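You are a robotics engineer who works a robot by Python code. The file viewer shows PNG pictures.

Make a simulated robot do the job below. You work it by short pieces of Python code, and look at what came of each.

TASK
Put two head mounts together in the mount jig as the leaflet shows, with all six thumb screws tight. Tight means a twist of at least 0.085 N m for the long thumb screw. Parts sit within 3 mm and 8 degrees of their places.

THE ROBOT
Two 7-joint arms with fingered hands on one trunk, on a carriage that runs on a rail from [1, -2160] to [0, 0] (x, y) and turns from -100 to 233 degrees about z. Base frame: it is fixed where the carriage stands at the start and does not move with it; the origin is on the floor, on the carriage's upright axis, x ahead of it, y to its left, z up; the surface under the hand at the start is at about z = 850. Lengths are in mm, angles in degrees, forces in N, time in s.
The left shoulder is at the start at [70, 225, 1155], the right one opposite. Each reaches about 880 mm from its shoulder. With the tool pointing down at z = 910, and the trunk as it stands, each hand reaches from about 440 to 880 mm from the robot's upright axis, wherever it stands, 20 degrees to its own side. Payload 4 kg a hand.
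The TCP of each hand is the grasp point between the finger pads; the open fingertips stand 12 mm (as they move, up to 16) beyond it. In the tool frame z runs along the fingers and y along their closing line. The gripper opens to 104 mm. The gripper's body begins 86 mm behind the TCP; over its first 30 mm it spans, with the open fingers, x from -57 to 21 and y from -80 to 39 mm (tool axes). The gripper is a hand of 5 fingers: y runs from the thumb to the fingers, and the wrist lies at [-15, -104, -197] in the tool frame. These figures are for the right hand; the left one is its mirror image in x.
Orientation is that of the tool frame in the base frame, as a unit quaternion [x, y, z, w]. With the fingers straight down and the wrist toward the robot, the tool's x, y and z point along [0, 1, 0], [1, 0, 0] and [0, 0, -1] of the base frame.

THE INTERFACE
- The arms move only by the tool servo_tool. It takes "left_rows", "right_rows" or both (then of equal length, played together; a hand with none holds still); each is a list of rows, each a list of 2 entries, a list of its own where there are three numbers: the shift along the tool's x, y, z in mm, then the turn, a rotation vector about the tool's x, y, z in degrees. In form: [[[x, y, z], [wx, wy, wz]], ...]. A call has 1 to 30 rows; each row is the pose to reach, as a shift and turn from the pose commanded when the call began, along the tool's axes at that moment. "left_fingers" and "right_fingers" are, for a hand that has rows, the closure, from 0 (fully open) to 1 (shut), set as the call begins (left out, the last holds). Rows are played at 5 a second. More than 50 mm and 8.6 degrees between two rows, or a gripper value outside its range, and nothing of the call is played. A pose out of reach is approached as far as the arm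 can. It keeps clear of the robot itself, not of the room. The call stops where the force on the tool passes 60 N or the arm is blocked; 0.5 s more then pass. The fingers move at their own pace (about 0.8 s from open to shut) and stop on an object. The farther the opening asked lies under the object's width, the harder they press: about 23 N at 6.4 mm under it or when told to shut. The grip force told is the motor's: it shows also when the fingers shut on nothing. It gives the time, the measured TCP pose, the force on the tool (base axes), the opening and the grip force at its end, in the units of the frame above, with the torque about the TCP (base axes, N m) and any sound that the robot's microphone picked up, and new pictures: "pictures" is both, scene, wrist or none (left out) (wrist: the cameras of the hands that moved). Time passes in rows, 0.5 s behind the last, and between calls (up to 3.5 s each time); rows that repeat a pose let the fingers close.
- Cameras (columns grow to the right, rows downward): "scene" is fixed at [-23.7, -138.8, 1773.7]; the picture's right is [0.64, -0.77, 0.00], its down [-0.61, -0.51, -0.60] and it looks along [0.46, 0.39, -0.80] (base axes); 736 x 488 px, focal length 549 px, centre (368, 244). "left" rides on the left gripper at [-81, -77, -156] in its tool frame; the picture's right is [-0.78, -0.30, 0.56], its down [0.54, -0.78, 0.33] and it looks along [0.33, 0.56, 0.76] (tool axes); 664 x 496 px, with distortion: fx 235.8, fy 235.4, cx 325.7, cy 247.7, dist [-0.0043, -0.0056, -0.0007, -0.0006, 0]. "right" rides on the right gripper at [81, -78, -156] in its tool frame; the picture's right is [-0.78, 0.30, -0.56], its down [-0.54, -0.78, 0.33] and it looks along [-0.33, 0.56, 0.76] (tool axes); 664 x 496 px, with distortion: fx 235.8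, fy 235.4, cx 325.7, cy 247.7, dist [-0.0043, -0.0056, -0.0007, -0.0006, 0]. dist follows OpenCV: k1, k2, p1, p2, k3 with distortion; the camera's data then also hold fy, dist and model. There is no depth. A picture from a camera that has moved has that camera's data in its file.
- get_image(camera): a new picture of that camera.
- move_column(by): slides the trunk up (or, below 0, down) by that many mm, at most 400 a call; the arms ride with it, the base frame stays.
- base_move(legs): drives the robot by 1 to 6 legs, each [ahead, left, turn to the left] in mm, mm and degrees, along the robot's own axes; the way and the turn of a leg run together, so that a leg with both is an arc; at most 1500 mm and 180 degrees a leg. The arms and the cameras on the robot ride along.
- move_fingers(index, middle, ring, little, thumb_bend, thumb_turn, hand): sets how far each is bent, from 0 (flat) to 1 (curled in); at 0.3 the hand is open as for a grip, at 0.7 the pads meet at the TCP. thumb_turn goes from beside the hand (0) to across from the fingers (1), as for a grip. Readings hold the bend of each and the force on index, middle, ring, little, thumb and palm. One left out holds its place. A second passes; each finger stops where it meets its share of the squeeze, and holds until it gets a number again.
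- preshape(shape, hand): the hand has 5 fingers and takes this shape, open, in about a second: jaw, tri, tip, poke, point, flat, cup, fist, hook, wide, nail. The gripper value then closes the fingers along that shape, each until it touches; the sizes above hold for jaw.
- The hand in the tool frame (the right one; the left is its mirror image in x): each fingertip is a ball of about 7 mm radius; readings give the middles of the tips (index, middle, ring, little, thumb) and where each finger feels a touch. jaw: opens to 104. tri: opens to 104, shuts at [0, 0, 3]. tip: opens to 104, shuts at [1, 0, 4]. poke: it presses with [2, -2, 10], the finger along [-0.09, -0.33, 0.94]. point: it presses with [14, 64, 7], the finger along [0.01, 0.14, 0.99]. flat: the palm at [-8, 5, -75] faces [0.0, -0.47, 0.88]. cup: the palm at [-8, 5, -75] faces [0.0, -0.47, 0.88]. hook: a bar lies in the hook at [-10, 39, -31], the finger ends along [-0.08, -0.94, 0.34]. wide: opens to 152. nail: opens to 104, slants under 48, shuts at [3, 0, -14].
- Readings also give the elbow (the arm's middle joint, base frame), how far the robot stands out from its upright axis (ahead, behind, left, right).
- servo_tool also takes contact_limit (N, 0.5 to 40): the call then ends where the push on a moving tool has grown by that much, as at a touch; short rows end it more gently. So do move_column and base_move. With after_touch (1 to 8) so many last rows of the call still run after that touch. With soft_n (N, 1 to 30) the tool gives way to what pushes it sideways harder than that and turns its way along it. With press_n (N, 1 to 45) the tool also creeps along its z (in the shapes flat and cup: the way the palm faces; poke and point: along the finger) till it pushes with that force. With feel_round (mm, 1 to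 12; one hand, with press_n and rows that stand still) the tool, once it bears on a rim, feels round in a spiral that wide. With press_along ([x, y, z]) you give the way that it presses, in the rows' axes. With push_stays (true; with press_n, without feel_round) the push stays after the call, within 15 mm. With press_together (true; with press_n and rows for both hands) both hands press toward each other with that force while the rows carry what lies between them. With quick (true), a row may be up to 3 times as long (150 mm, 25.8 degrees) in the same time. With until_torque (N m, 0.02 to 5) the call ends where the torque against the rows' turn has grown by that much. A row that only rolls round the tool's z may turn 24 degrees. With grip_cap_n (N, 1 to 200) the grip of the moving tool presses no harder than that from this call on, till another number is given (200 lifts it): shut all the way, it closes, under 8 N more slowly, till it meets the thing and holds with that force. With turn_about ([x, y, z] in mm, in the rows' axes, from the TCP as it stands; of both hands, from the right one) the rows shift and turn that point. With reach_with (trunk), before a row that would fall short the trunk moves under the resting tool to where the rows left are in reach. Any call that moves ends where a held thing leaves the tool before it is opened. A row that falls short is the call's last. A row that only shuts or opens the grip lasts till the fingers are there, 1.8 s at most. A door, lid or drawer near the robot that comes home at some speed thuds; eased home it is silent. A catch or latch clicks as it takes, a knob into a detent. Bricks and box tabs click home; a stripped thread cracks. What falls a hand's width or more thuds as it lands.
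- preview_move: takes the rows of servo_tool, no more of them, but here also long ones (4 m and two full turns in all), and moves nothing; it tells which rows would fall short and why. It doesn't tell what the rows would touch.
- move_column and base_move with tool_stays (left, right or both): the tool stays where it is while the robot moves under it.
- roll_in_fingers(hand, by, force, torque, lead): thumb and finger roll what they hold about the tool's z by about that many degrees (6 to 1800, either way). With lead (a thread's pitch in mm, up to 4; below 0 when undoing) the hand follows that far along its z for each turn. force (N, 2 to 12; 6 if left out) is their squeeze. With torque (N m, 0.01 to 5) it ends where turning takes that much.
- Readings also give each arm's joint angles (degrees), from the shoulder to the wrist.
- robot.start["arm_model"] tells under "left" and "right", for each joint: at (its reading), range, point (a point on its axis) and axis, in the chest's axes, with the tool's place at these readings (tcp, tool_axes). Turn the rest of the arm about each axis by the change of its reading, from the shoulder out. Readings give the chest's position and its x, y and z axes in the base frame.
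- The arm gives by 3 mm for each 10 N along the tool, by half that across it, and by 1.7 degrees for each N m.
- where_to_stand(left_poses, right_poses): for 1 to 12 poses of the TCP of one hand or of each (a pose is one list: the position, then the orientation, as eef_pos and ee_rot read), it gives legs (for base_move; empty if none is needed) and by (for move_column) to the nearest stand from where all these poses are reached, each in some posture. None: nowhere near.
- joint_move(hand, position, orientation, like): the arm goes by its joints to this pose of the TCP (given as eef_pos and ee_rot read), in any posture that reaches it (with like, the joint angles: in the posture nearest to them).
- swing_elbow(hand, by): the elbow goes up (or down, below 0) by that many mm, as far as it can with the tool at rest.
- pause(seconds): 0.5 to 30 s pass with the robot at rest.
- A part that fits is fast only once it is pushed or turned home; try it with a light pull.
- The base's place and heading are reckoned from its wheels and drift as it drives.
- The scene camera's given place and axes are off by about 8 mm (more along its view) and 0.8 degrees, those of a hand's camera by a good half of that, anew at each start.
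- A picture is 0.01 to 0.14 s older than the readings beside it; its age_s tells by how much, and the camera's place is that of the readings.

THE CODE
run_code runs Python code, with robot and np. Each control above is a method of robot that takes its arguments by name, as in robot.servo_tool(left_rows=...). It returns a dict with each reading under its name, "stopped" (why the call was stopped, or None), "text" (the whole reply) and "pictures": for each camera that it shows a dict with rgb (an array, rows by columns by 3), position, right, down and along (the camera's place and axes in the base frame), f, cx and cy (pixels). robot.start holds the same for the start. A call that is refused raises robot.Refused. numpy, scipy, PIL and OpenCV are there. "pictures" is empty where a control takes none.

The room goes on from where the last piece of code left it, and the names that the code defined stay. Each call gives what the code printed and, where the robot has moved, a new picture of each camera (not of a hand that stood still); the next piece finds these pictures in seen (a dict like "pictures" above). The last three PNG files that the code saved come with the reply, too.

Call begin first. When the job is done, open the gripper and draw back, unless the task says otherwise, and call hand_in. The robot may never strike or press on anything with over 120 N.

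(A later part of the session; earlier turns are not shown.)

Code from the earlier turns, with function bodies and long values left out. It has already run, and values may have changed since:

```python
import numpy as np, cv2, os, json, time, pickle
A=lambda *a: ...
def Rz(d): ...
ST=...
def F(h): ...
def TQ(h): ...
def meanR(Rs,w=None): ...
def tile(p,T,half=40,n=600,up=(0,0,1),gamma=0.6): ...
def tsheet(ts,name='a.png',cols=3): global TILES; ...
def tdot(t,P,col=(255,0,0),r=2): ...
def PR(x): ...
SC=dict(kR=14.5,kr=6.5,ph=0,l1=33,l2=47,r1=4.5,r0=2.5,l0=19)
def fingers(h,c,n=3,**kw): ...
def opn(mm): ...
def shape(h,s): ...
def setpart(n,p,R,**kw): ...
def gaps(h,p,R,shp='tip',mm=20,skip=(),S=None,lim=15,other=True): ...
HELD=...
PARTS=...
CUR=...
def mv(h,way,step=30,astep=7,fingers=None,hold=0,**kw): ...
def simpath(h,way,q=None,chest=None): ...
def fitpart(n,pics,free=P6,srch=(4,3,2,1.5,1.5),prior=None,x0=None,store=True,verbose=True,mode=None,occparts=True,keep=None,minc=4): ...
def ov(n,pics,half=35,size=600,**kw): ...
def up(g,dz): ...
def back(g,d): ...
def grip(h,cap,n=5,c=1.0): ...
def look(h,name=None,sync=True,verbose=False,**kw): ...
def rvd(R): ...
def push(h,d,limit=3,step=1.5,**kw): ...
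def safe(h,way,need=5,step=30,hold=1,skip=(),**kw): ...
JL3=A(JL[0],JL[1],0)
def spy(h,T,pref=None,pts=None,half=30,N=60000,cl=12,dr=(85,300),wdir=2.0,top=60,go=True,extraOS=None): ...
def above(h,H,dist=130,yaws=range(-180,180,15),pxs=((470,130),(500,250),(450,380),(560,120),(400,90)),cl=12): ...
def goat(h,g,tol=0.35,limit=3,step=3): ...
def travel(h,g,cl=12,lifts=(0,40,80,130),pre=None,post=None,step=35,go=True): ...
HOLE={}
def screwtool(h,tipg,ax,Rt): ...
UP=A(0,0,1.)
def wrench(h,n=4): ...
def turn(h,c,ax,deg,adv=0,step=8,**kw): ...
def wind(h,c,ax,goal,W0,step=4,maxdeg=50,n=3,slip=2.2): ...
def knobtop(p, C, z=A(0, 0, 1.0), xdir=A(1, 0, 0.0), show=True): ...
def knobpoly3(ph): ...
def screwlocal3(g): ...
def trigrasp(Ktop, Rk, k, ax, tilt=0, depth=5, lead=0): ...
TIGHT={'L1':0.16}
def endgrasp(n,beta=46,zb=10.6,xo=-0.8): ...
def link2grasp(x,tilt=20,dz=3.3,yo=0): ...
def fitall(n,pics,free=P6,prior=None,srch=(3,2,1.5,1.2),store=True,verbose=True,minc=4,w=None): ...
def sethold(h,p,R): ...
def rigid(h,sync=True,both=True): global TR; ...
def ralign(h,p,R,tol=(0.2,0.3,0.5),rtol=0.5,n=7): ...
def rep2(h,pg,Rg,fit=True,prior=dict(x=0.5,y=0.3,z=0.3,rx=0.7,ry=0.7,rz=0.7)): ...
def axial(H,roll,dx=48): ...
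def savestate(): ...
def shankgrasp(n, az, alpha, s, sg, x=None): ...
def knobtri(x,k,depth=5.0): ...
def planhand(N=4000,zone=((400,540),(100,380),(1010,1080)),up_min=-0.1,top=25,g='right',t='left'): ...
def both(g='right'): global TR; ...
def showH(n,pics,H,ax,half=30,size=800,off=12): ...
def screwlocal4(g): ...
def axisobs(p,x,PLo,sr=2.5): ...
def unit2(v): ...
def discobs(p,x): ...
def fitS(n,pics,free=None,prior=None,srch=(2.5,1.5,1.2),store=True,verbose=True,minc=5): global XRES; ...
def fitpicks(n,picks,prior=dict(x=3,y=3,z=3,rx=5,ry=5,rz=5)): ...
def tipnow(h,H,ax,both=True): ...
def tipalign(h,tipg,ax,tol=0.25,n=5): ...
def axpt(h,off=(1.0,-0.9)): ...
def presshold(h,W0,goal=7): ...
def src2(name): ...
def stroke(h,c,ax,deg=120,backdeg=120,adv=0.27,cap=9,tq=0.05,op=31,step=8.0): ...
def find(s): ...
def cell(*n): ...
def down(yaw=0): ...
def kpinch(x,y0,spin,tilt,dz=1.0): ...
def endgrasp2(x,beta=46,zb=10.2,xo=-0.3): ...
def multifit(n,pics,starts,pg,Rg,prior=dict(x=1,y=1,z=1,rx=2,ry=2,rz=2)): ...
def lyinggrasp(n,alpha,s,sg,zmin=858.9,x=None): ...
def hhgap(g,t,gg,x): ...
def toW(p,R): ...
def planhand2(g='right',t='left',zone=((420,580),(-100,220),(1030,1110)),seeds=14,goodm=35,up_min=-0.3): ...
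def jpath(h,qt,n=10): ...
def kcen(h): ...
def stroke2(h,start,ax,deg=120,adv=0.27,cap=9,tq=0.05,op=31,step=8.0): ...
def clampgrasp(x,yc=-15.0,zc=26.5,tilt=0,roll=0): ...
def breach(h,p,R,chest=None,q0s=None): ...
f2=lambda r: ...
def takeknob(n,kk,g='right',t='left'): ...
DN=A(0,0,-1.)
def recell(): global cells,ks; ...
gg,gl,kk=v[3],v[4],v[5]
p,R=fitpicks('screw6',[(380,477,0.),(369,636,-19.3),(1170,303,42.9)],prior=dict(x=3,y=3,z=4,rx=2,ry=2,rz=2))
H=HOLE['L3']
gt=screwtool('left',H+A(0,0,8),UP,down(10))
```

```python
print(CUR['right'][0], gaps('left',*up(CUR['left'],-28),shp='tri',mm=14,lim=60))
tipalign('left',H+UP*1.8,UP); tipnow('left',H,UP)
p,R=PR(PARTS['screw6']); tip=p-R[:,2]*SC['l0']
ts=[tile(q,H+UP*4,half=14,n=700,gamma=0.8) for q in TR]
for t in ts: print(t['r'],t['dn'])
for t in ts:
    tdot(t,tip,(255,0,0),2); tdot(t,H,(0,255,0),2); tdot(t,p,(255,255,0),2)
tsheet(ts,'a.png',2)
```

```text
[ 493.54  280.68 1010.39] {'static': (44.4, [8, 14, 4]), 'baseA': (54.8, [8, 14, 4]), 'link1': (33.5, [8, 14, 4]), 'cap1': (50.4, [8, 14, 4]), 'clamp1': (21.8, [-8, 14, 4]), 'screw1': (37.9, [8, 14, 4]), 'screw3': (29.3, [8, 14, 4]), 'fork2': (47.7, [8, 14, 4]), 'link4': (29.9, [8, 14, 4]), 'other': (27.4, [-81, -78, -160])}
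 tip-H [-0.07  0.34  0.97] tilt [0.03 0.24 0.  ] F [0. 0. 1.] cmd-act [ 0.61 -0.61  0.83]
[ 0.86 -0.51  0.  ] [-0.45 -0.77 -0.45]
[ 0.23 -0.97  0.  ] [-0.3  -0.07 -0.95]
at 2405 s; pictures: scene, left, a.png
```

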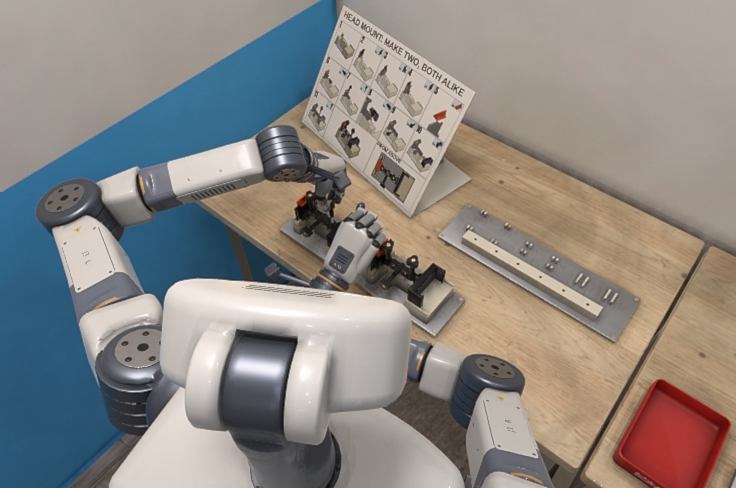

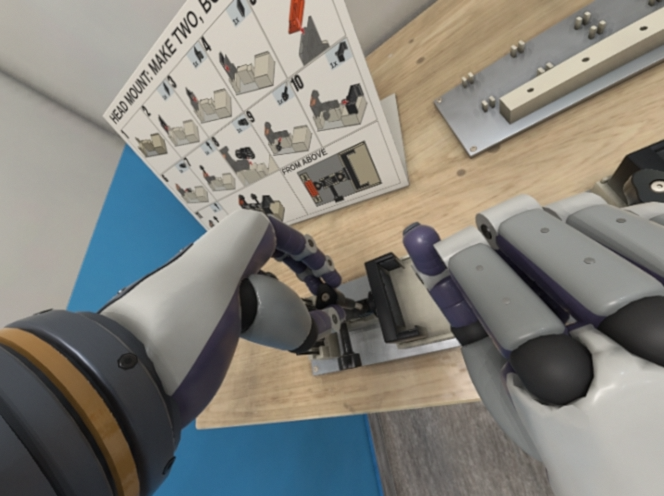

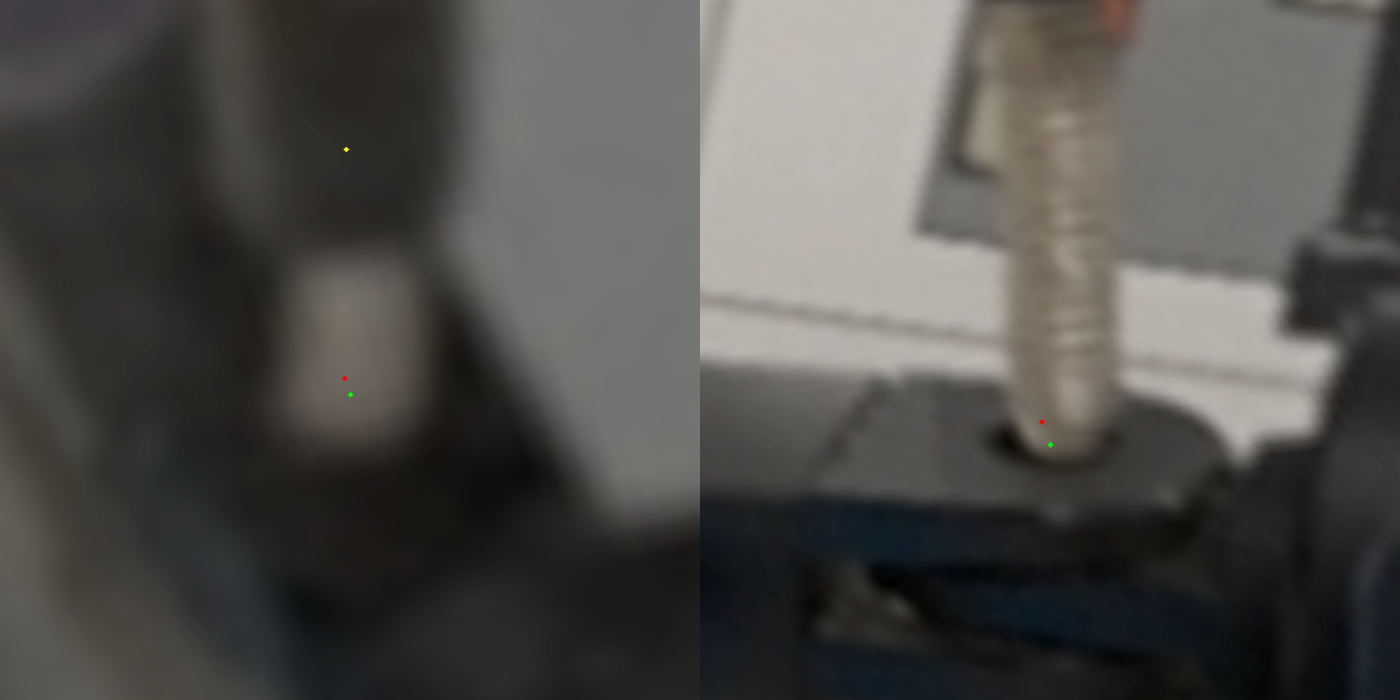

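```python
push('left',(0,0.2,-9),limit=2.5,step=1.0)
tipnow('left',H,UP)
t1=showH('screw6',TR,H,UP,24,620,10)[1:]
if not ST['stopped']:
    push('left',(0,0,-12),limit=3,step=1.0); tipnow('left',H,UP)
tsheet(t1+showH('screw6',TR,H,UP,24,620,10),'a.png',3)
```

```text
push moved [ 0.62  0.24 -9.68] F [ 0.2 -0.6 -0.1] T [0.   0.04 0.02] stop None open 12.1
 tip-H [-0.22  0.11 -7.36] tilt [0.02 0.27 0.  ] F [ 0.2 -0.6 -0.1] cmd-act [ 0.72 -0.2   0.17]
  >> stopped in row 12 (left hand): the force on the tool changed by as much as was asked; the commanded pose now lies on the row's line, as far along as the tool got
 push moved [ 1.42  0.51 -7.51] F [-0.5  0.4  1.9] T [0.03 0.01 0.  ] stop stopped in row 12 (left hand): the force on the tool changed by as much as was asked; the commanded pose now lies on the row's line, as far along as the tool got open 14.0
 tip-H [  0.27   0.71 -14.83] tilt [0.03 0.25 0.  ] F [-0.5  0.4  1.9] cmd-act [ 1.68 -0.27  0.12]
at 2410 s; pictures: scene, left, a.png
```

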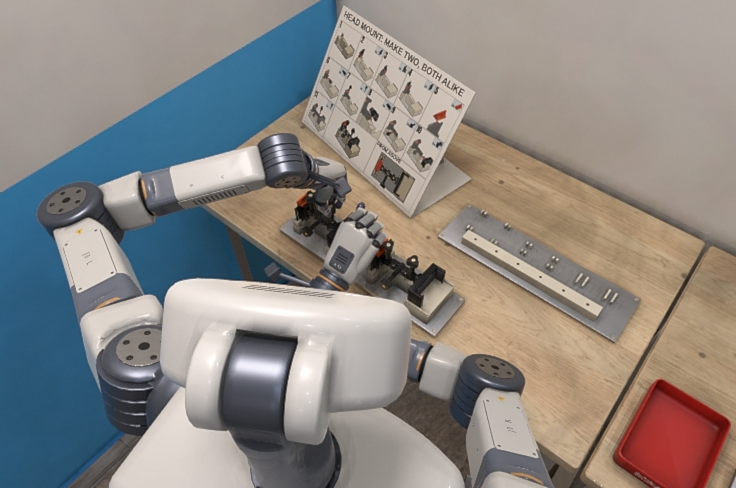

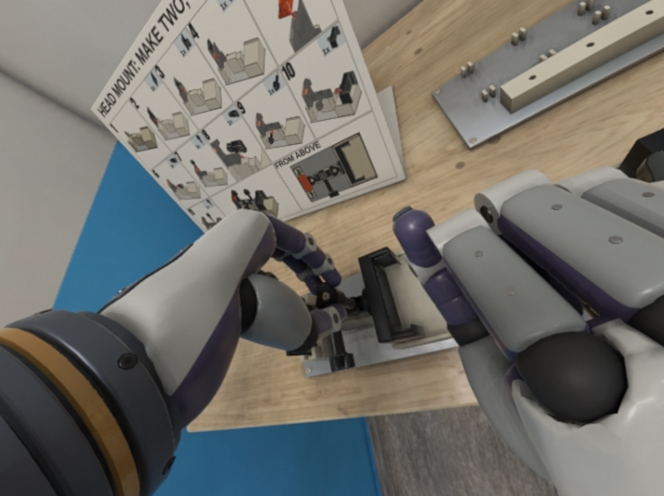

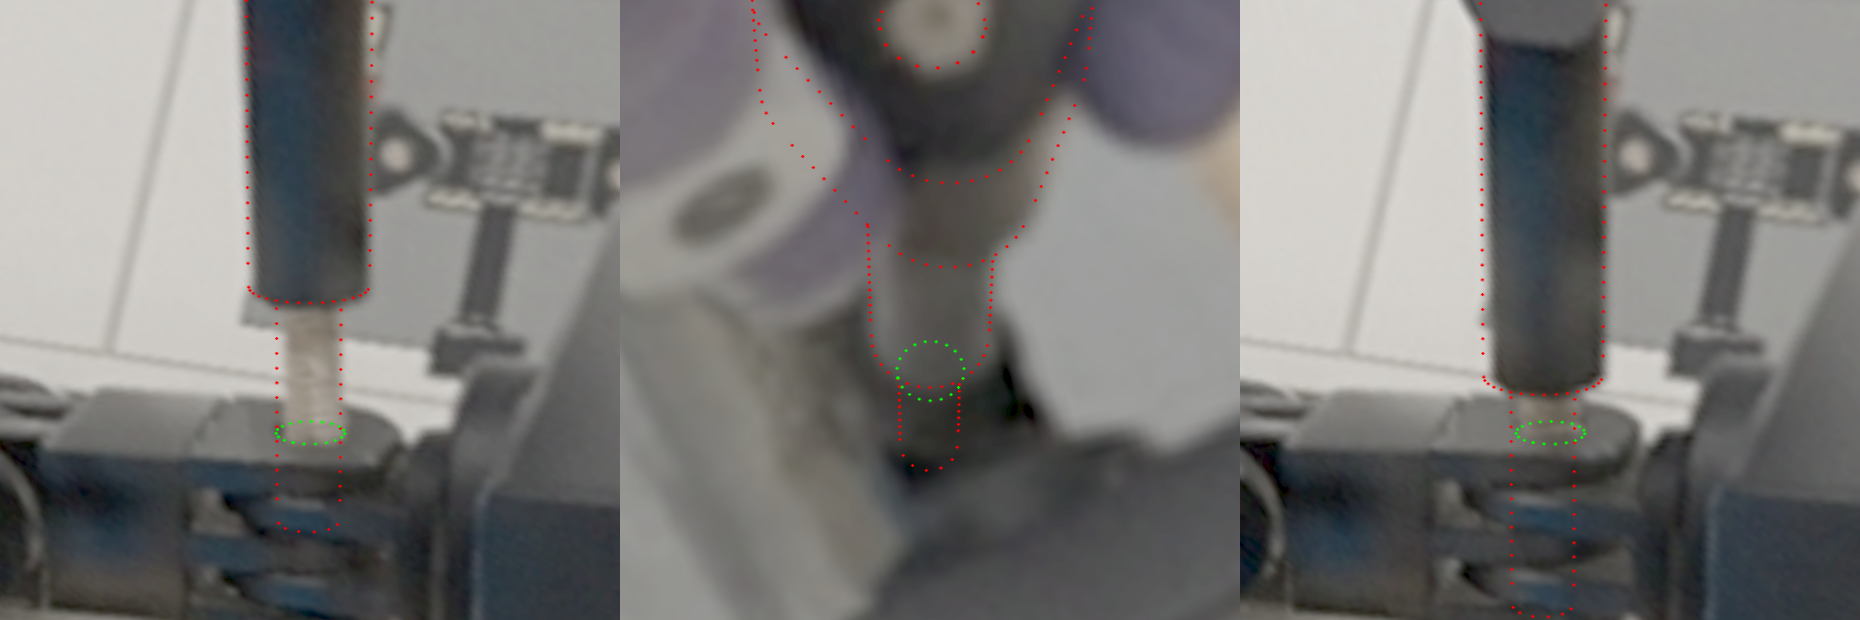

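```python
safe('right',[CUR['right'][0]+A(-15,-18,3)],need=6,step=15); b=look('right')
look('left'); c,y=kcen('left'); print(c,y,H)
cax=A(H[0]+0.1,H[1]+0.1,960.)
for a_ in (0,30,60,90,120):
    Q=Rz(-a_); print(a_,{k:v[0] for k,v in gaps('left',cax+Q@(CUR['left'][0]-cax)+A(0,0,-3.5),Q@CUR['left'][1],shp='tri',mm=31,lim=45).items() if k in('other','screw3','clamp1','static')})
print(simpath('left',[(CUR['left'][0],Rz(-a)@CUR['left'][1]) for a in (40,80,120)]))
start=(CUR['left'][0].copy()+A(*(cax-c)[:2]*0.5,-0.2),CUR['left'][1].copy())
mv('left',start,hold=1)
W0=wrench('left',3); print(W0.round(2))
pics=[look('right',sync=False)]
for i in range(3):
    r=turn('left',cax,DN,40,adv=0.12,hold=1)
    print(wrench('left',2).round(2),ST['left_finger forces'],ST['left_joint angles'],r['stopped']); pics.append(look('right',sync=False))
    if r['stopped'] or r['short'] or np.linalg.norm(F('left'))>5: break
tsheet([tile(q,H+A(0,0,20),32,470,gamma=0.5) for q in pics],'a.png',4)
```

```text
path {} ik 0.001 qmargin 10 forearm 94 [  51.  -10.  -95.   84.  -64. -105.   94.]
[486.44 382.55 961.02] 0.375 [484.82 382.46 919.4 ]
0 {'clamp1': 24.3, 'screw3': 29.2, 'other': 36.1}
30 {'clamp1': 20.5, 'screw3': 34.6}
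60 {'static': 44.7, 'clamp1': 20.2, 'screw3': 21.6}
90 {'static': 44.9, 'clamp1': 20.2, 'screw3': 11.7}
120 {'clamp1': 20.2, 'screw3': 12.8}
(np.float64(0.0), 13, array([  76.,   44.,  -68.,   69.,  112., -102.,  -94.]), array([ 217.,  505., 1126.]))
[ 0.36 -0.58  2.04  0.01 -0.03 -0.  ]
[-0.06  0.46 -0.15 -0.02  0.02 -0.02] [4.2, 4.9, 0.0, 0.1, 8.2, 0.1] [69.0, 64.9, -66.3, 103.4, 86.8, -60.3, -6.6] None
[ 0.32 -0.18  0.22 -0.02  0.01  0.03] [4.5, 5.1, 0.0, 0.0, 8.0, 0.1] [70.4, 56.5, -64.2, 86.3, 108.3, -77.6, -56.3] None
[-0.15 -0.65  1.34 -0.03  0.04  0.02] [4.9, 5.5, 0.1, 0.0, 7.9, 0.0] [74.9, 44.2, -66.2, 69.4, 111.4, -102.6, -93.3] None
at 2420 s; pictures: scene, right, left, a.png
```

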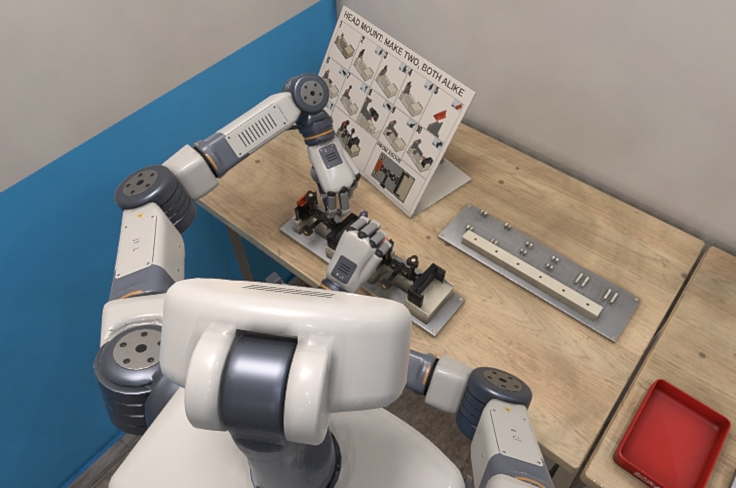

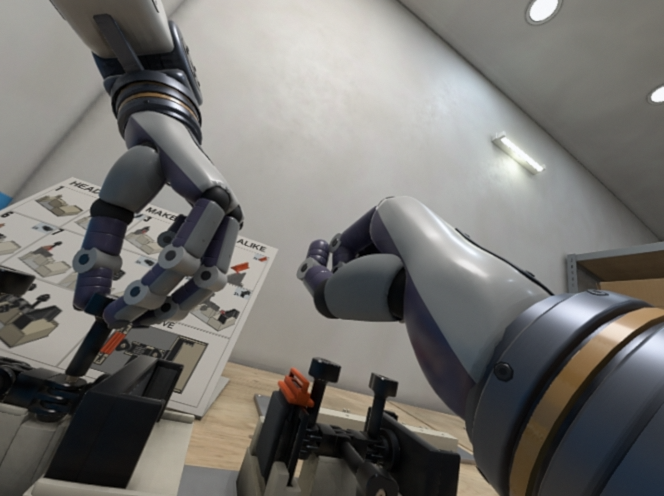

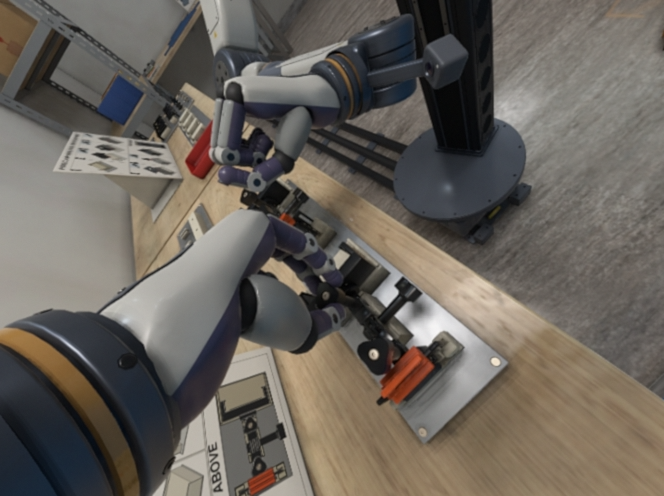

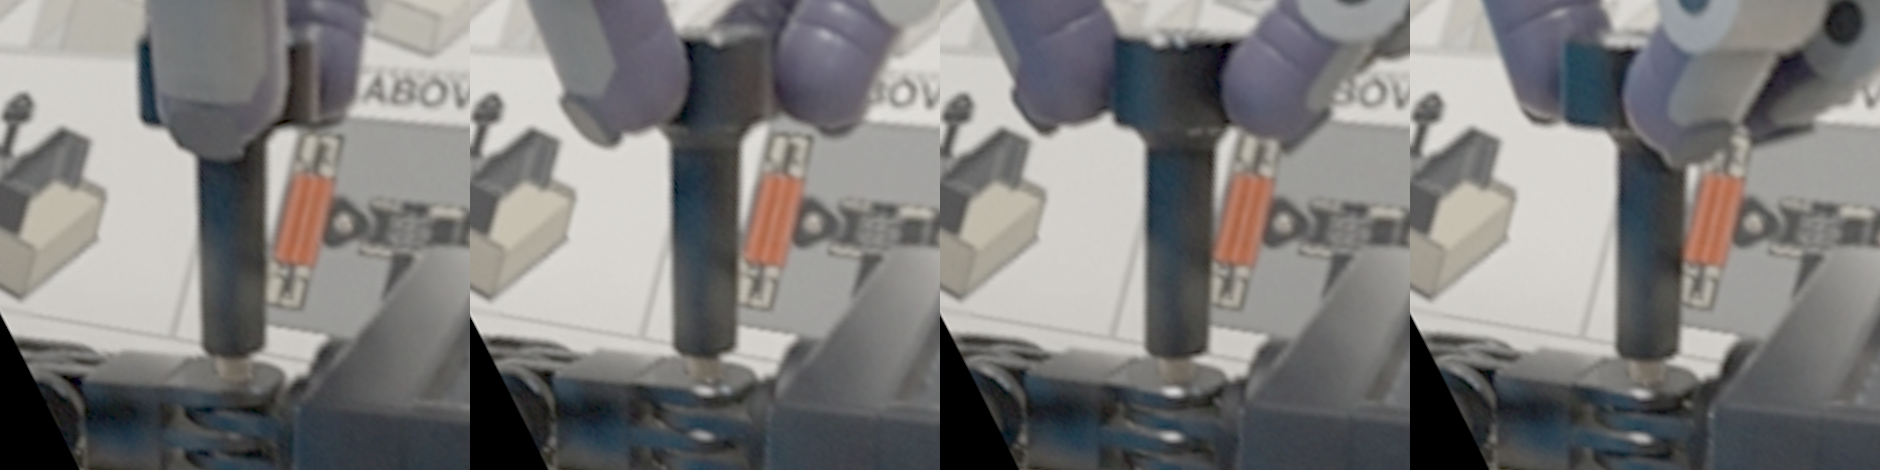

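```python
HELD.pop('left'); setpart('screw6',H+A(0,0,3.0),PR(PARTS['screw6'])[1])
start=(start[0]+A(-0.5,0,0),start[1])
pics=[pics[-1]]; ns=1
for i in range(7):
    st=(start[0]+DN*0.25*ns,start[1])
    r=stroke2('left',st,DN); ns+=1
    if i%2==0: pics.append(look('right',sync=False))
    if r['stopped'] or r['short']: break
tsheet([tile(q,H+A(0,0,20),32,380,gamma=0.5) for q in pics],'a.png',5)
```

```text
stroke: y -0.2 [3.2, 3.4, 0.0, 0.0, 7.3, 0.0] [-0.5 -0.9 -0.4] end [4.9, 5.2, 0.0, 0.1, 8.0, 0.0] [-0.4  0.9  1. ] [ 0.06 -0.01  0.02] open 11.8 None
 stroke: y -0.2 [3.9, 4.5, 0.0, 0.1, 8.0, 0.0] [-0.3  0.  -0.3] end [3.7, 5.2, 0.0, 0.0, 7.8, 0.1] [0.2 0.1 0. ] [ 0.02  0.   -0.02] open 13.4 None
 stroke: y -1.8 [2.4, 3.4, 0.0, 0.0, 5.5, 0.0] [1.1 0.2 0.6] end [3.3, 5.3, 0.0, 0.0, 8.0, 0.0] [-0.5  0.3  0.1] [-0.02 -0.01  0.03] open 13.7 None
 stroke: y -0.7 [2.1, 2.9, 0.0, 0.0, 5.3, 0.0] [ 0.3 -0.1  0.5] end [2.3, 4.1, 0.0, 0.0, 5.4, 0.0] [-0.3 -1.1  0.1] [0.02 0.   0.02] open 13.6 None
 stroke: y -1.0 [3.0, 3.0, 0.0, 0.1, 5.5, 0.1] [ 0.2  0.8 -0.7] end [3.0, 3.7, 0.0, 0.1, 5.7, 0.0] [-1.1 -0.2 -0.3] [-0.04 -0.01  0.02] open 12.8 None
 stroke: y 0.9 [4.4, 5.7, 0.1, 0.0, 9.0, 0.0] [ 0.7 -0.3 -0.5] end [4.5, 4.7, 0.0, 0.1, 8.5, 0.0] [-1.3 -0.6  0.4] [-0.04  0.    0.  ] open 12.1 None
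 stroke: y 1.0 [2.9, 2.2, 0.0, 0.0, 5.8, 0.1] [-0.2 -0.2 -0.9] end [4.8, 4.6, 0.0, 0.0, 5.4, 0.0] [-0.7 -0.8 -0.5] [-0.01 -0.01  0.  ] open 13.0 None
at 2499 s; pictures: scene, a.png
```

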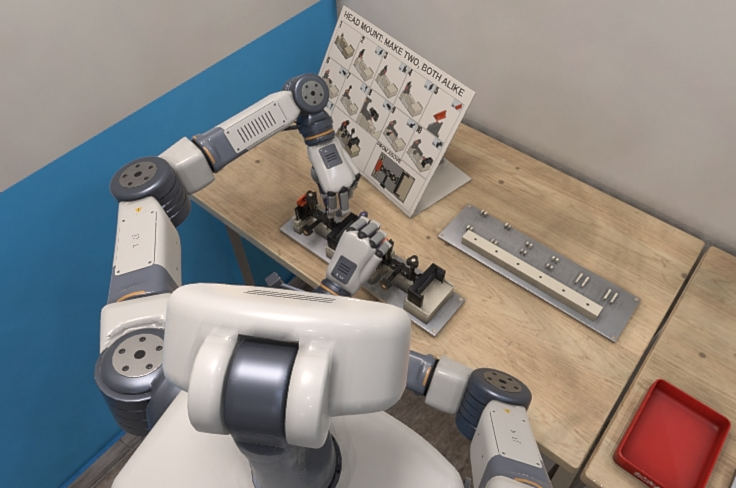

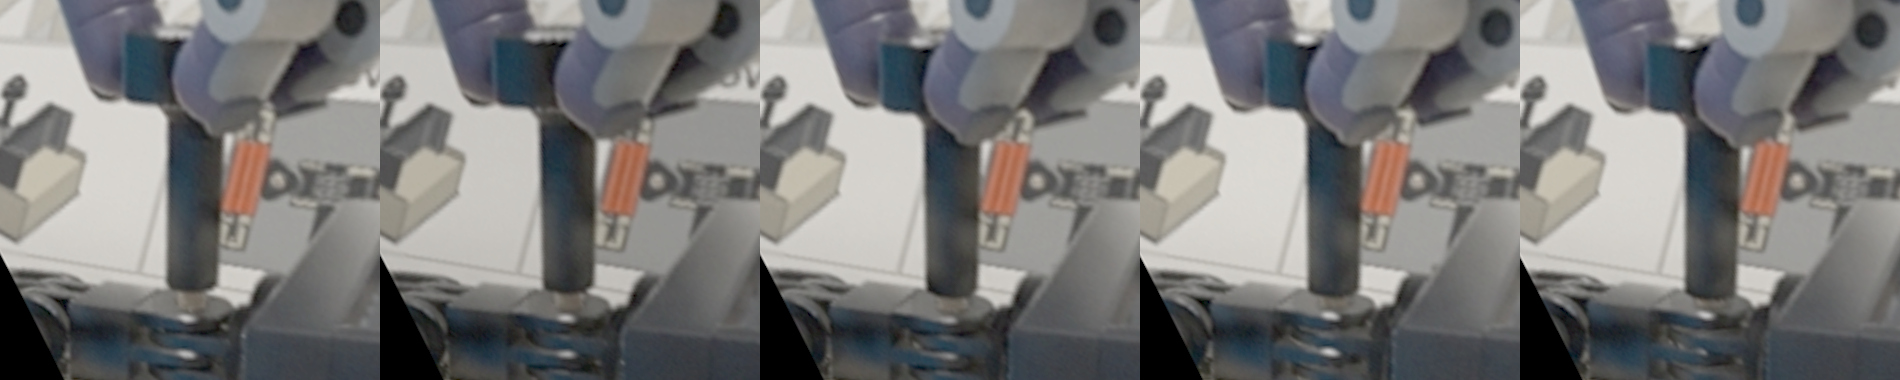

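```python
pics=[pics[-1]]
for i in range(7):
    st=(start[0]+DN*0.25*ns,start[1])
    r=stroke2('left',st,DN); ns+=1
    if i%2==1 or r['stopped']: pics.append(look('right',sync=False))
    if r['stopped'] or r['short']: break
print(ns, rvd(CUR['left'][1]@start[1].T))
tsheet([tile(q,H+A(0,0,20),32,380,gamma=0.5) for q in pics],'a.png',5)
```

```text
stroke: y -0.4 [2.8, 3.1, 0.0, 0.1, 6.0, 0.0] [-0.3 -0.3  0.6] end [2.9, 4.2, 0.1, 0.0, 6.2, 0.0] [ 0.3 -0.1  0.5] [-0.02 -0.01  0.01] open 14.0 None
 stroke: y 1.0 [2.7, 3.1, 0.0, 0.0, 5.7, 0.0] [ 0.  -1.   0.4] end [2.9, 3.8, 0.1, 0.0, 5.5, 0.1] [ 0.5 -0.7 -0.5] [-0.01  0.03  0.04] open 14.5 None
 stroke: y 0.0 [2.6, 3.5, 0.0, 0.0, 5.5, 0.0] [-0.4  0.8 -0.2] end [2.3, 3.1, 0.0, 0.0, 5.3, 0.0] [0.  0.4 0.9] [-0.01  0.    0.02] open 14.0 None
 stroke: y 0.0 [2.3, 2.3, 0.0, 0.0, 4.9, 0.1] [0.  0.6 0.3] end [3.4, 5.2, 0.0, 0.0, 7.5, 0.1] [ 0.6 -0.7  0.1] [-0.02 -0.01  0.02] open 15.0 None
  >> stopped in row 5 (left hand): the torque grew by the amount asked; the commanded pose is now the measured one
 stroke: y 0.8 [2.9, 2.8, 0.1, 0.1, 5.6, 0.0] [ 1.2 -1.1  0.3] end [4.0, 5.7, 0.0, 0.0, 9.6, 0.1] [-0.4 -0.6  0.2] [-0.02  0.02  0.08] open 14.8 stopped in row 5 (left hand): the torque grew by the amount asked; the commanded pose is now the measured one
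13 [  0.09  -0.29 -30.14]
at 2553 s; pictures: scene, left, a.png
```

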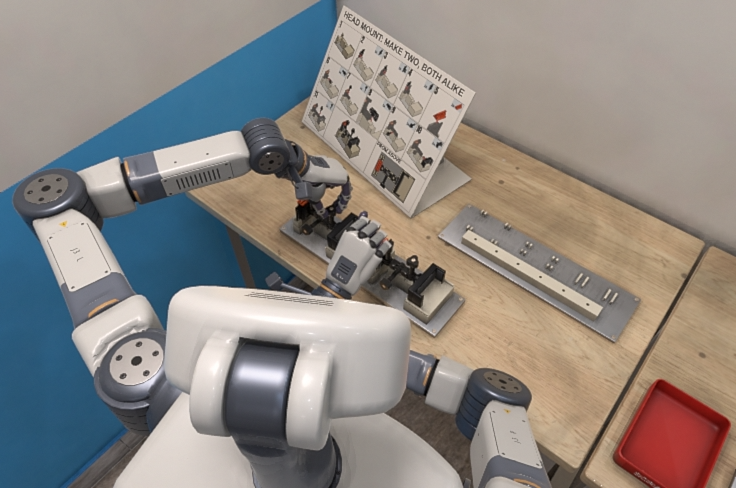

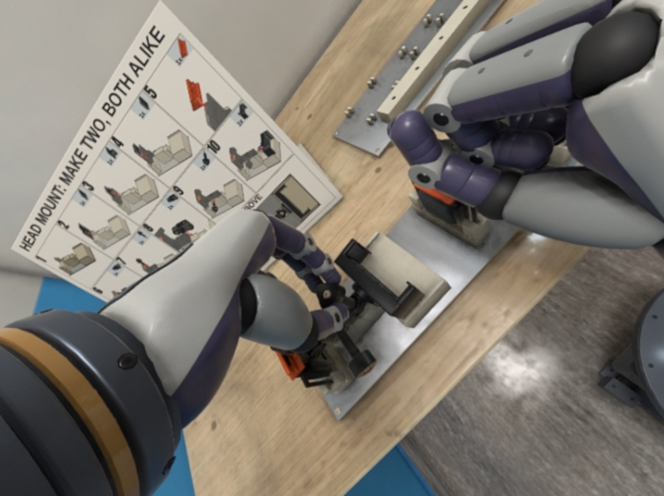

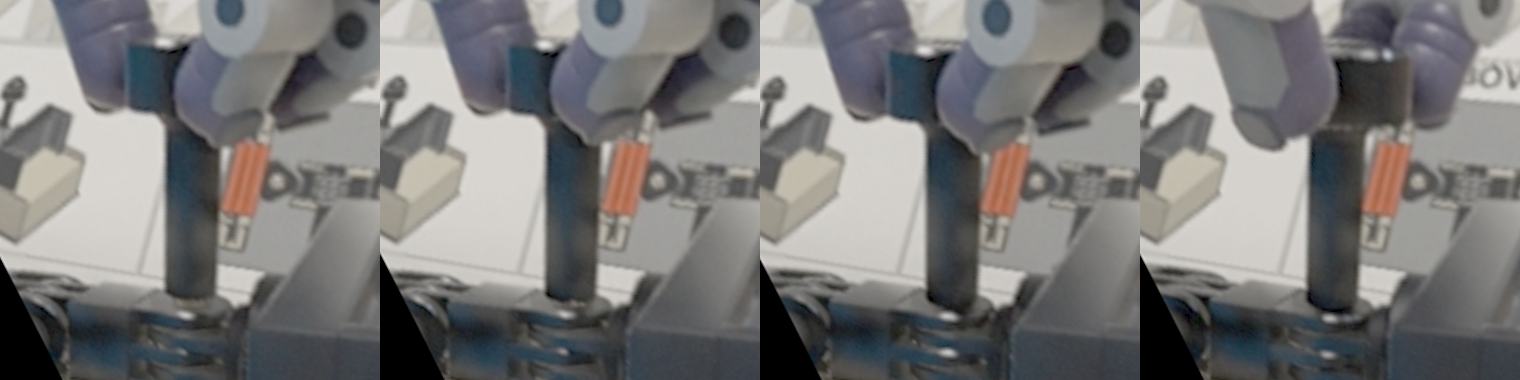

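```python
turn('left',cax,DN,-4,hold=1); fingers('left',opn(31),4); print(F('left'),TQ('left'))
mv('left',up(CUR['left'],35),step=10,hold=1)
setpart('screw6',H+A(0,0,0.2),PR(PARTS['screw6'])[1])
C=H+A(0,0,43.6)
c=above('left',C,dist=110)
C,Rk,v=knobtop(c,C); print(C-JL3,C-H)
setpart('screw6',C-A(0,0,43.2),Rk)
t=tile(c,C,20,700,gamma=0.6); th=np.radians(np.arange(0,360,4)); rr_=v[0]+v[1]*np.cos(3*th)+v[2]*np.cos(6*th)
tdot(t,C+np.c_[rr_*np.cos(th),rr_*np.sin(th),0*th]@Rk.T,(255,0,0),1)
tsheet([t]+ov('clamp1',[c],60,700),'a.png',2)
```

```text
[ 0.5 -0.2 -0.6] [ 0.02 -0.01  0.01]
 above: ang 11 cam-H [ -0.38  -2.21 112.79] clear 13
 knob centre [483.98 382.42 963.  ] lobe 16.9 a [10.77  1.75 -0.01] rms 0.09
[ -0.69 -72.84 963.  ] [-0.84 -0.04 43.6 ]
at 2559 s; pictures: scene, left, a.png
```

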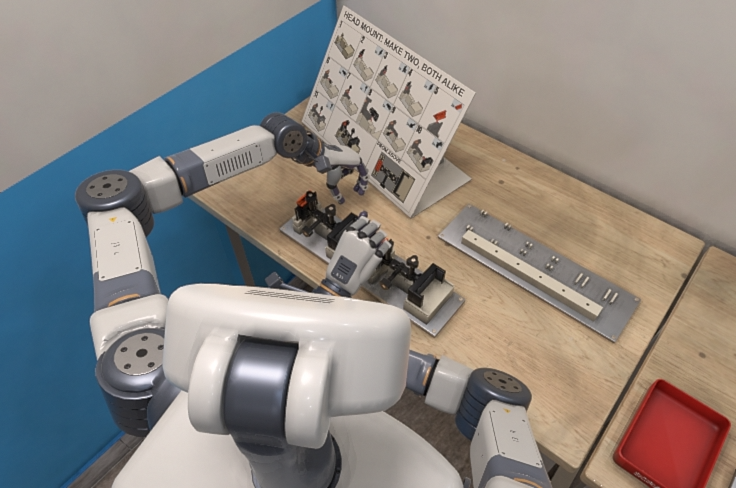

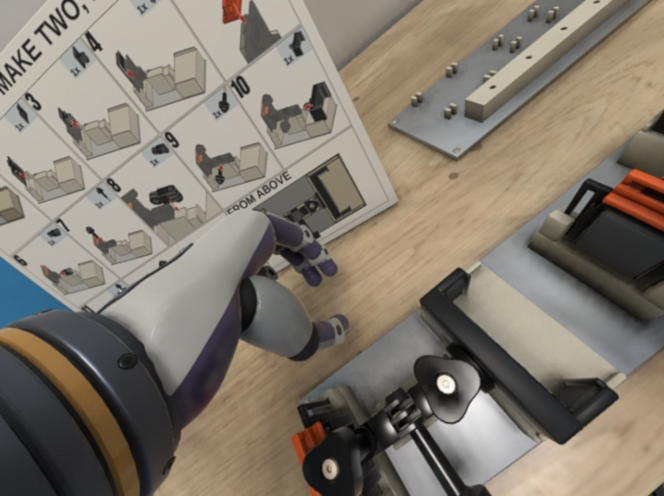

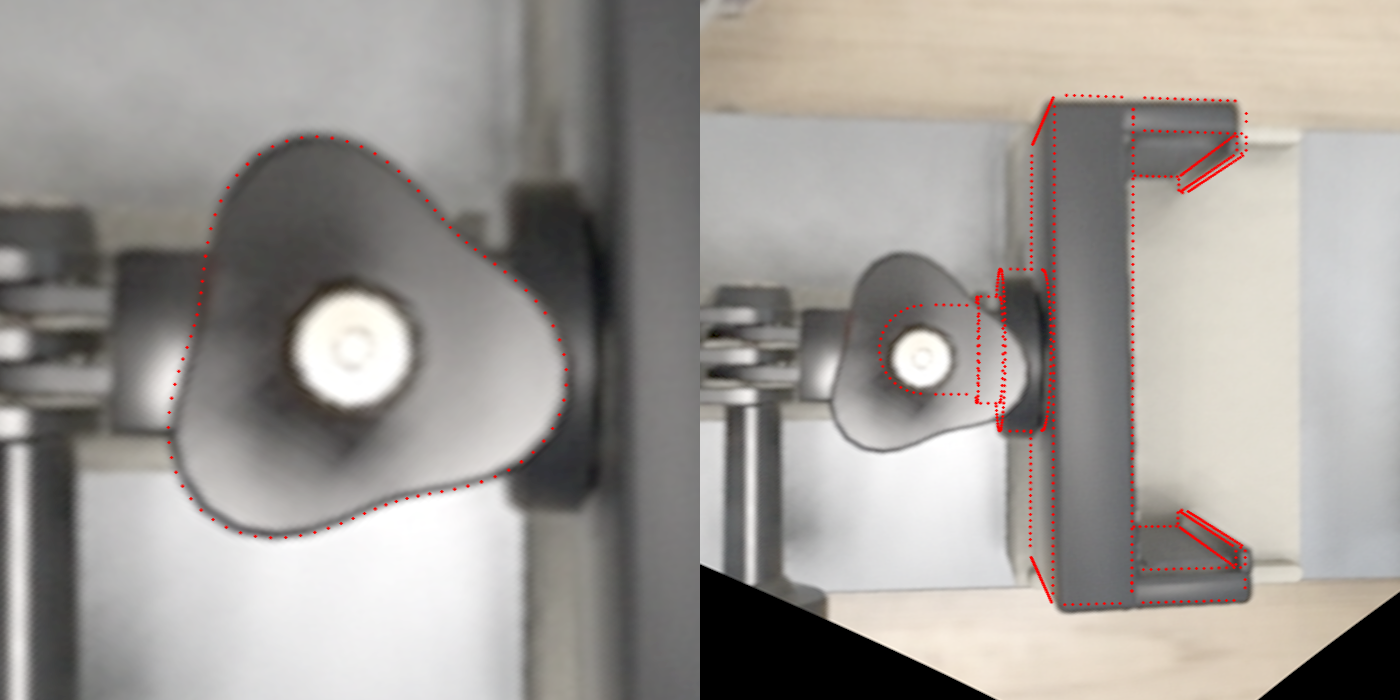

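```python
gk=trigrasp(C,Rk,0,DN,tilt=8,depth=4.8,lead=3); K=C-A(0,0,5)
print(f2(breach('left',*gk))); print(gaps('left',*gk,shp='tri',mm=28,lim=30))
travel('left',up(gk,30),lifts=(0,30))
fingers('left',opn(28)); print(ST['left_fingertips'],ST['left_opening'])
mv('left',up(gk,12),step=8,hold=1); look('left'); a=goat('left',gk,tol=0.5,limit=2.5); b=look('right',sync=False)
print(ST['left_finger forces'],ST['left_joint angles'])
tsheet([tile(q,K+A(0,0,-8),34,700,gamma=0.5) for q in (a,b)],'a.png',2)
```

```text
(34, 150)
{'clamp1': (24.4, [-8, 21, 4]), 'screw3': (24.8, [8, 23, 1]), 'link4': (29.8, [8, 21, 4]), 'screw6': (3.9, [0, -22, 3])}
 travel left lift 30 clear 19 qm 34
[[-9.1, 20.8, 4.2], [9.6, 20.9, 4.0], [25.1, -6.7, -54.7], [35.3, -8.6, -61.6], [0.7, -21.6, 3.0]] 28.0
  at goal err (tool axes) [ 0.03  0.27 -0.39] rot [-0.15 -0.09 -0.06] F [-0.4 -0.3  0.6]
[0.0, 0.0, 0.0, 0.1, 0.0, 0.0] [92.5, 59.9, -93.8, 109.7, 65.5, -72.9, 61.5]
at 2564 s; pictures: scene, left, a.png
```

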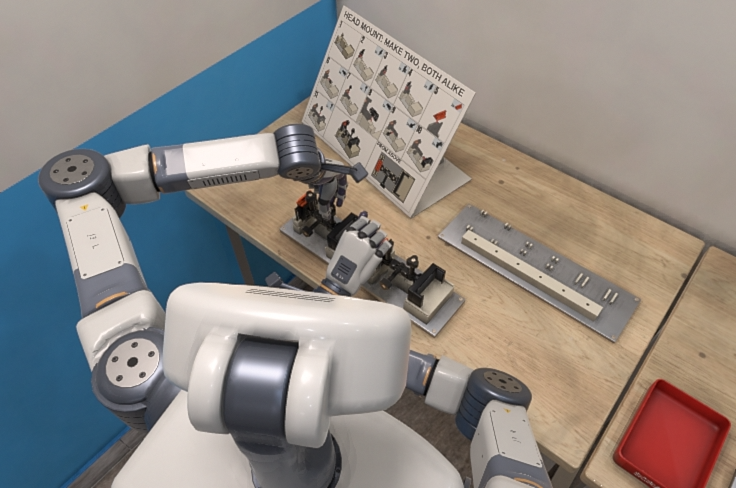

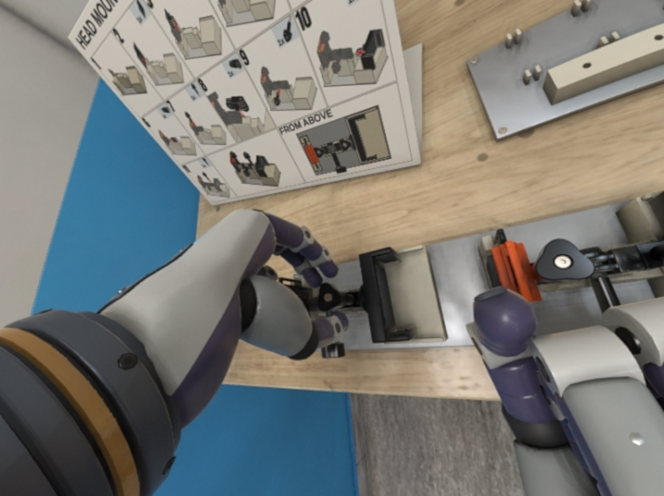

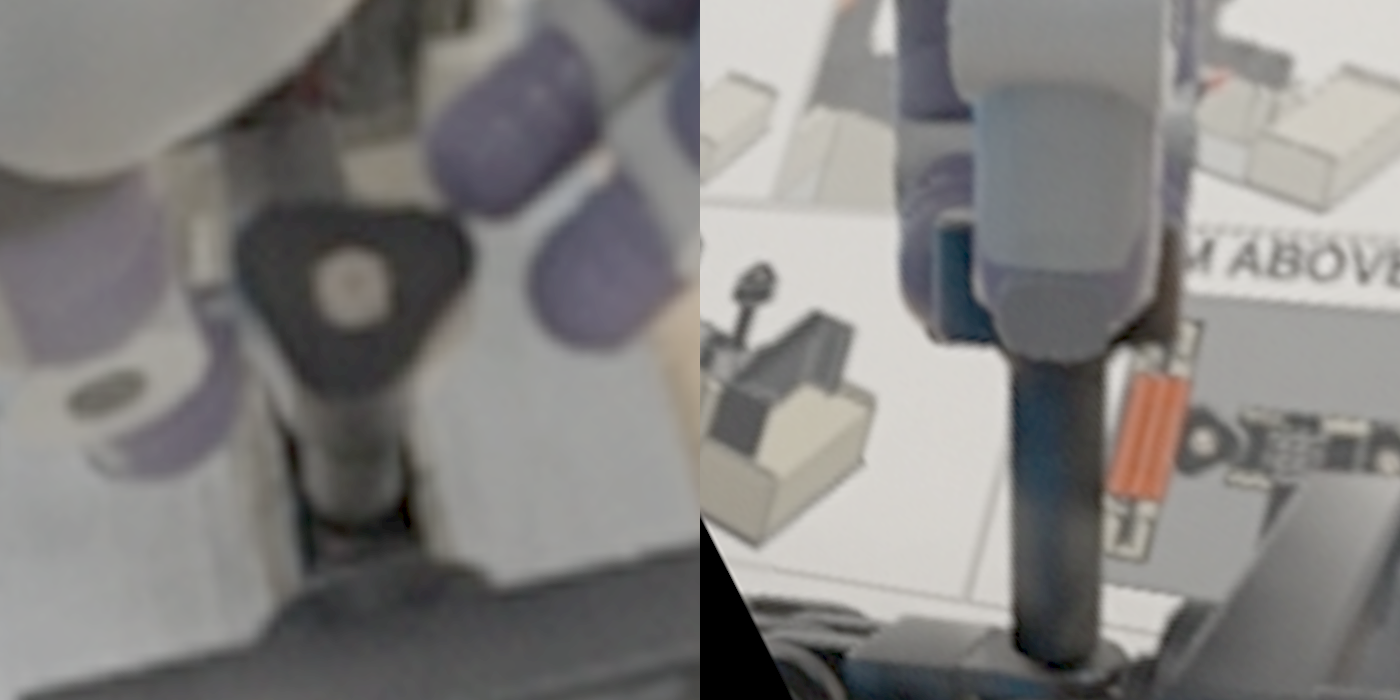

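```python
W0=wrench('left',6); print(W0.round(3))
grip('left',14,n=8); W=wrench('left',3); print((W-W0).round(3),ST['left_fingertips'])
b0=look('right',sync=False); a0=look('left',sync=False)
tot,tq=wind('left',K,DN,0.128,W0,step=3,maxdeg=36,n=2,slip=3.5)
b1=look('right',sync=False); a1=look('left',sync=False)
tsheet([tile(q,K+A(0,0,-18),44,470,gamma=0.5) for q in (a0,a1,b0,b1)],'a.png',4)
```

```text
[-0.06  0.1  -0.04 -0.01 -0.   -0.01]
grip left open 13.7 force 13.8 [6.1, 3.7, 0.0, 0.1, 11.3, 0.1] tips [-9.9, 12.7, 4.2] [0.6, -14.6, 2.4] F [-0.2  0.3 -0.3]
[ 0.29  0.08 -0.02  0.03 -0.03  0.  ] [[-8.8, 12.9, 4.4], [9.1, 11.3, 2.8], [25.0, -5.5, -64.8], [37.4, -6.0, -69.5], [0.1, -13.8, 3.2]]
  turned 3 torque 0.032 F [ 0.7 -0.5 -0. ] T [ 0.01 -0.01  0.03] gap 28.6 [8.6, 5.6, 0.1, 0.0, 12.4, 0.0]
  turned 6 torque 0.037 F [ 0.5 -0.4  0.1] T [ 0.01 -0.03  0.04] gap 28.6 [9.3, 6.3, 0.0, 0.0, 12.1, 0.0]
  turned 9 torque 0.088 F [ 0.3 -0.2  0. ] T [ 0.03 -0.03  0.09] gap 28.6 [8.2, 7.4, 0.0, 0.2, 12.0, 0.1]
  turned 12 torque 0.098 F [-0.3 -0.2  0.1] T [0.04 0.   0.1 ] gap 28.6 [7.8, 7.9, 0.1, 0.0, 12.5, 0.0]
  turned 15 torque 0.136 F [ 0.1 -0.7  0.3] T [ 0.02 -0.03  0.14] gap 28.6 [8.3, 10.1, 0.0, 0.1, 12.9, 0.0]
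  confirm 0.138
at 2583 s; pictures: scene, left, a.png
```

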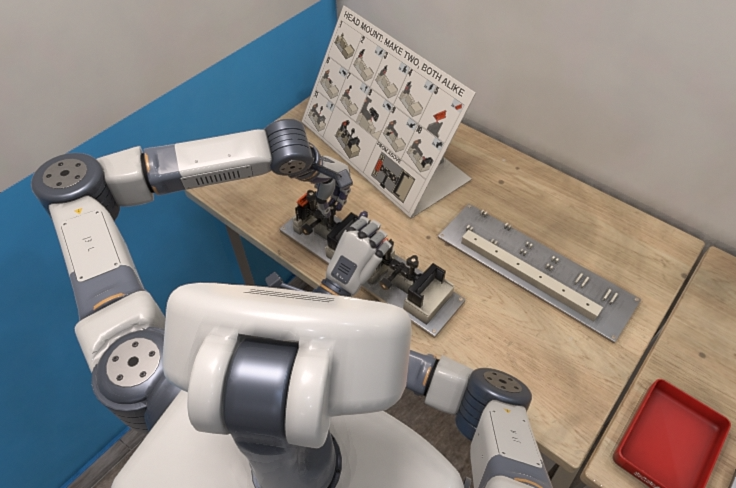

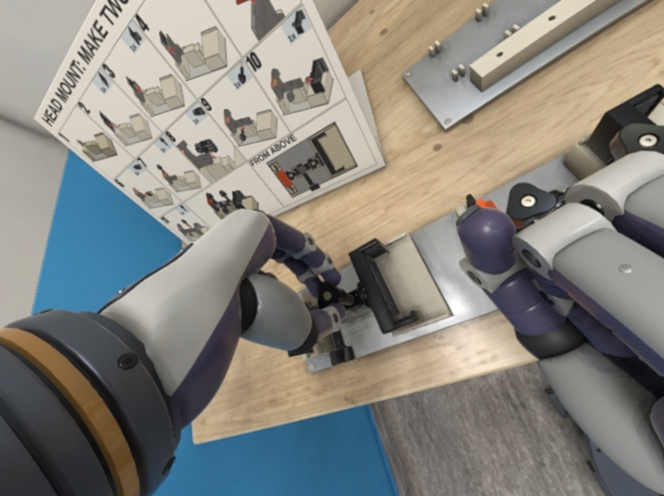

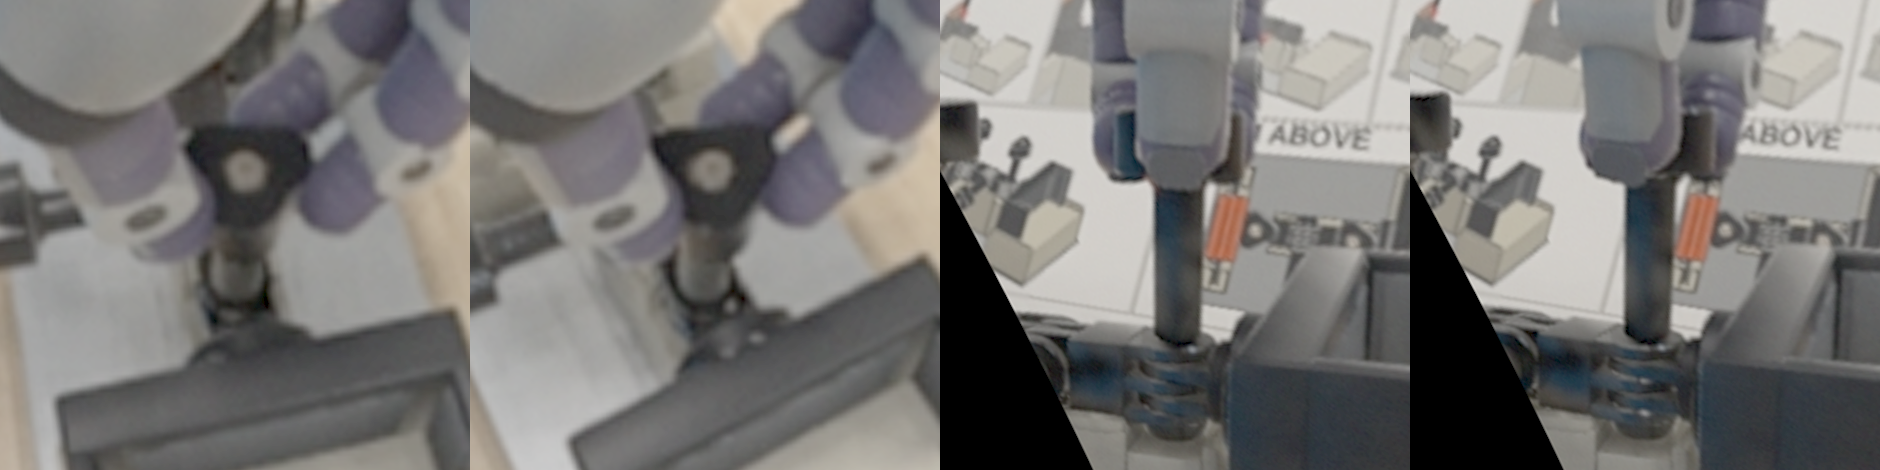

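```python
turn('left',K,DN,-6,hold=1); print((wrench('left',2)-W0).round(3))
fingers('left',opn(21),2); fingers('left',opn(29),3); print(F('left'),ST['left_finger forces'])
mv('left',up(CUR['left'],35),step=10,hold=1)
TIGHT['L3']=0.138
c=above('left',C+A(0,25,0),dist=125)
C2,Rk2,v=knobtop(c,C); setpart('screw6',C2-A(0,0,43.2),Rk2)
b=look('right',sync=False)
fitpart('clamp1',[c,b],free=['x','y','rz'],prior=dict(x=1,y=1,rz=2)); print(PR(PARTS['clamp1'])[0]-JL3,rvd(PR(PARTS['clamp1'])[1]))
tsheet([tile(c,JL3+A(0,-50,930),80,900,gamma=0.6),tile(b,JL3+A(0,-50,920),70,900,gamma=0.6)],'a.png',2)
savestate(); print(TIGHT); find('def presscap'); find('presscap(')
```

```text
[ 0.41 -0.65  0.2   0.08 -0.06  0.11]
[0.7 0.4 0.6] [0.0, 0.0, 0.0, 0.0, 0.1, 0.0]
 above: ang 15 cam-H [  2.12  -3.23 128.29] clear 19
 knob centre [484.07 381.56 963.  ] lobe 16.0 a [10.72  1.87  0.04] rms 0.12
clamp1 p [484.51 362.63 892.5 ] d [-0.84 -0.35  0.  ] rot [0.   0.   1.77] sd [0.04 0.02 0.04] n 386 med 0.30
[ -0.16 -92.62 892.5 ] [0.   0.   1.57]
{'L1': 0.16, 'L2': 0.14, 'R1': 0.14, 'R2': 0.15, 'R3': 0.14, 'L3': 0.138}
['code138']
['code138', 'code200']
at 2590 s; pictures: scene, left, a.png
```

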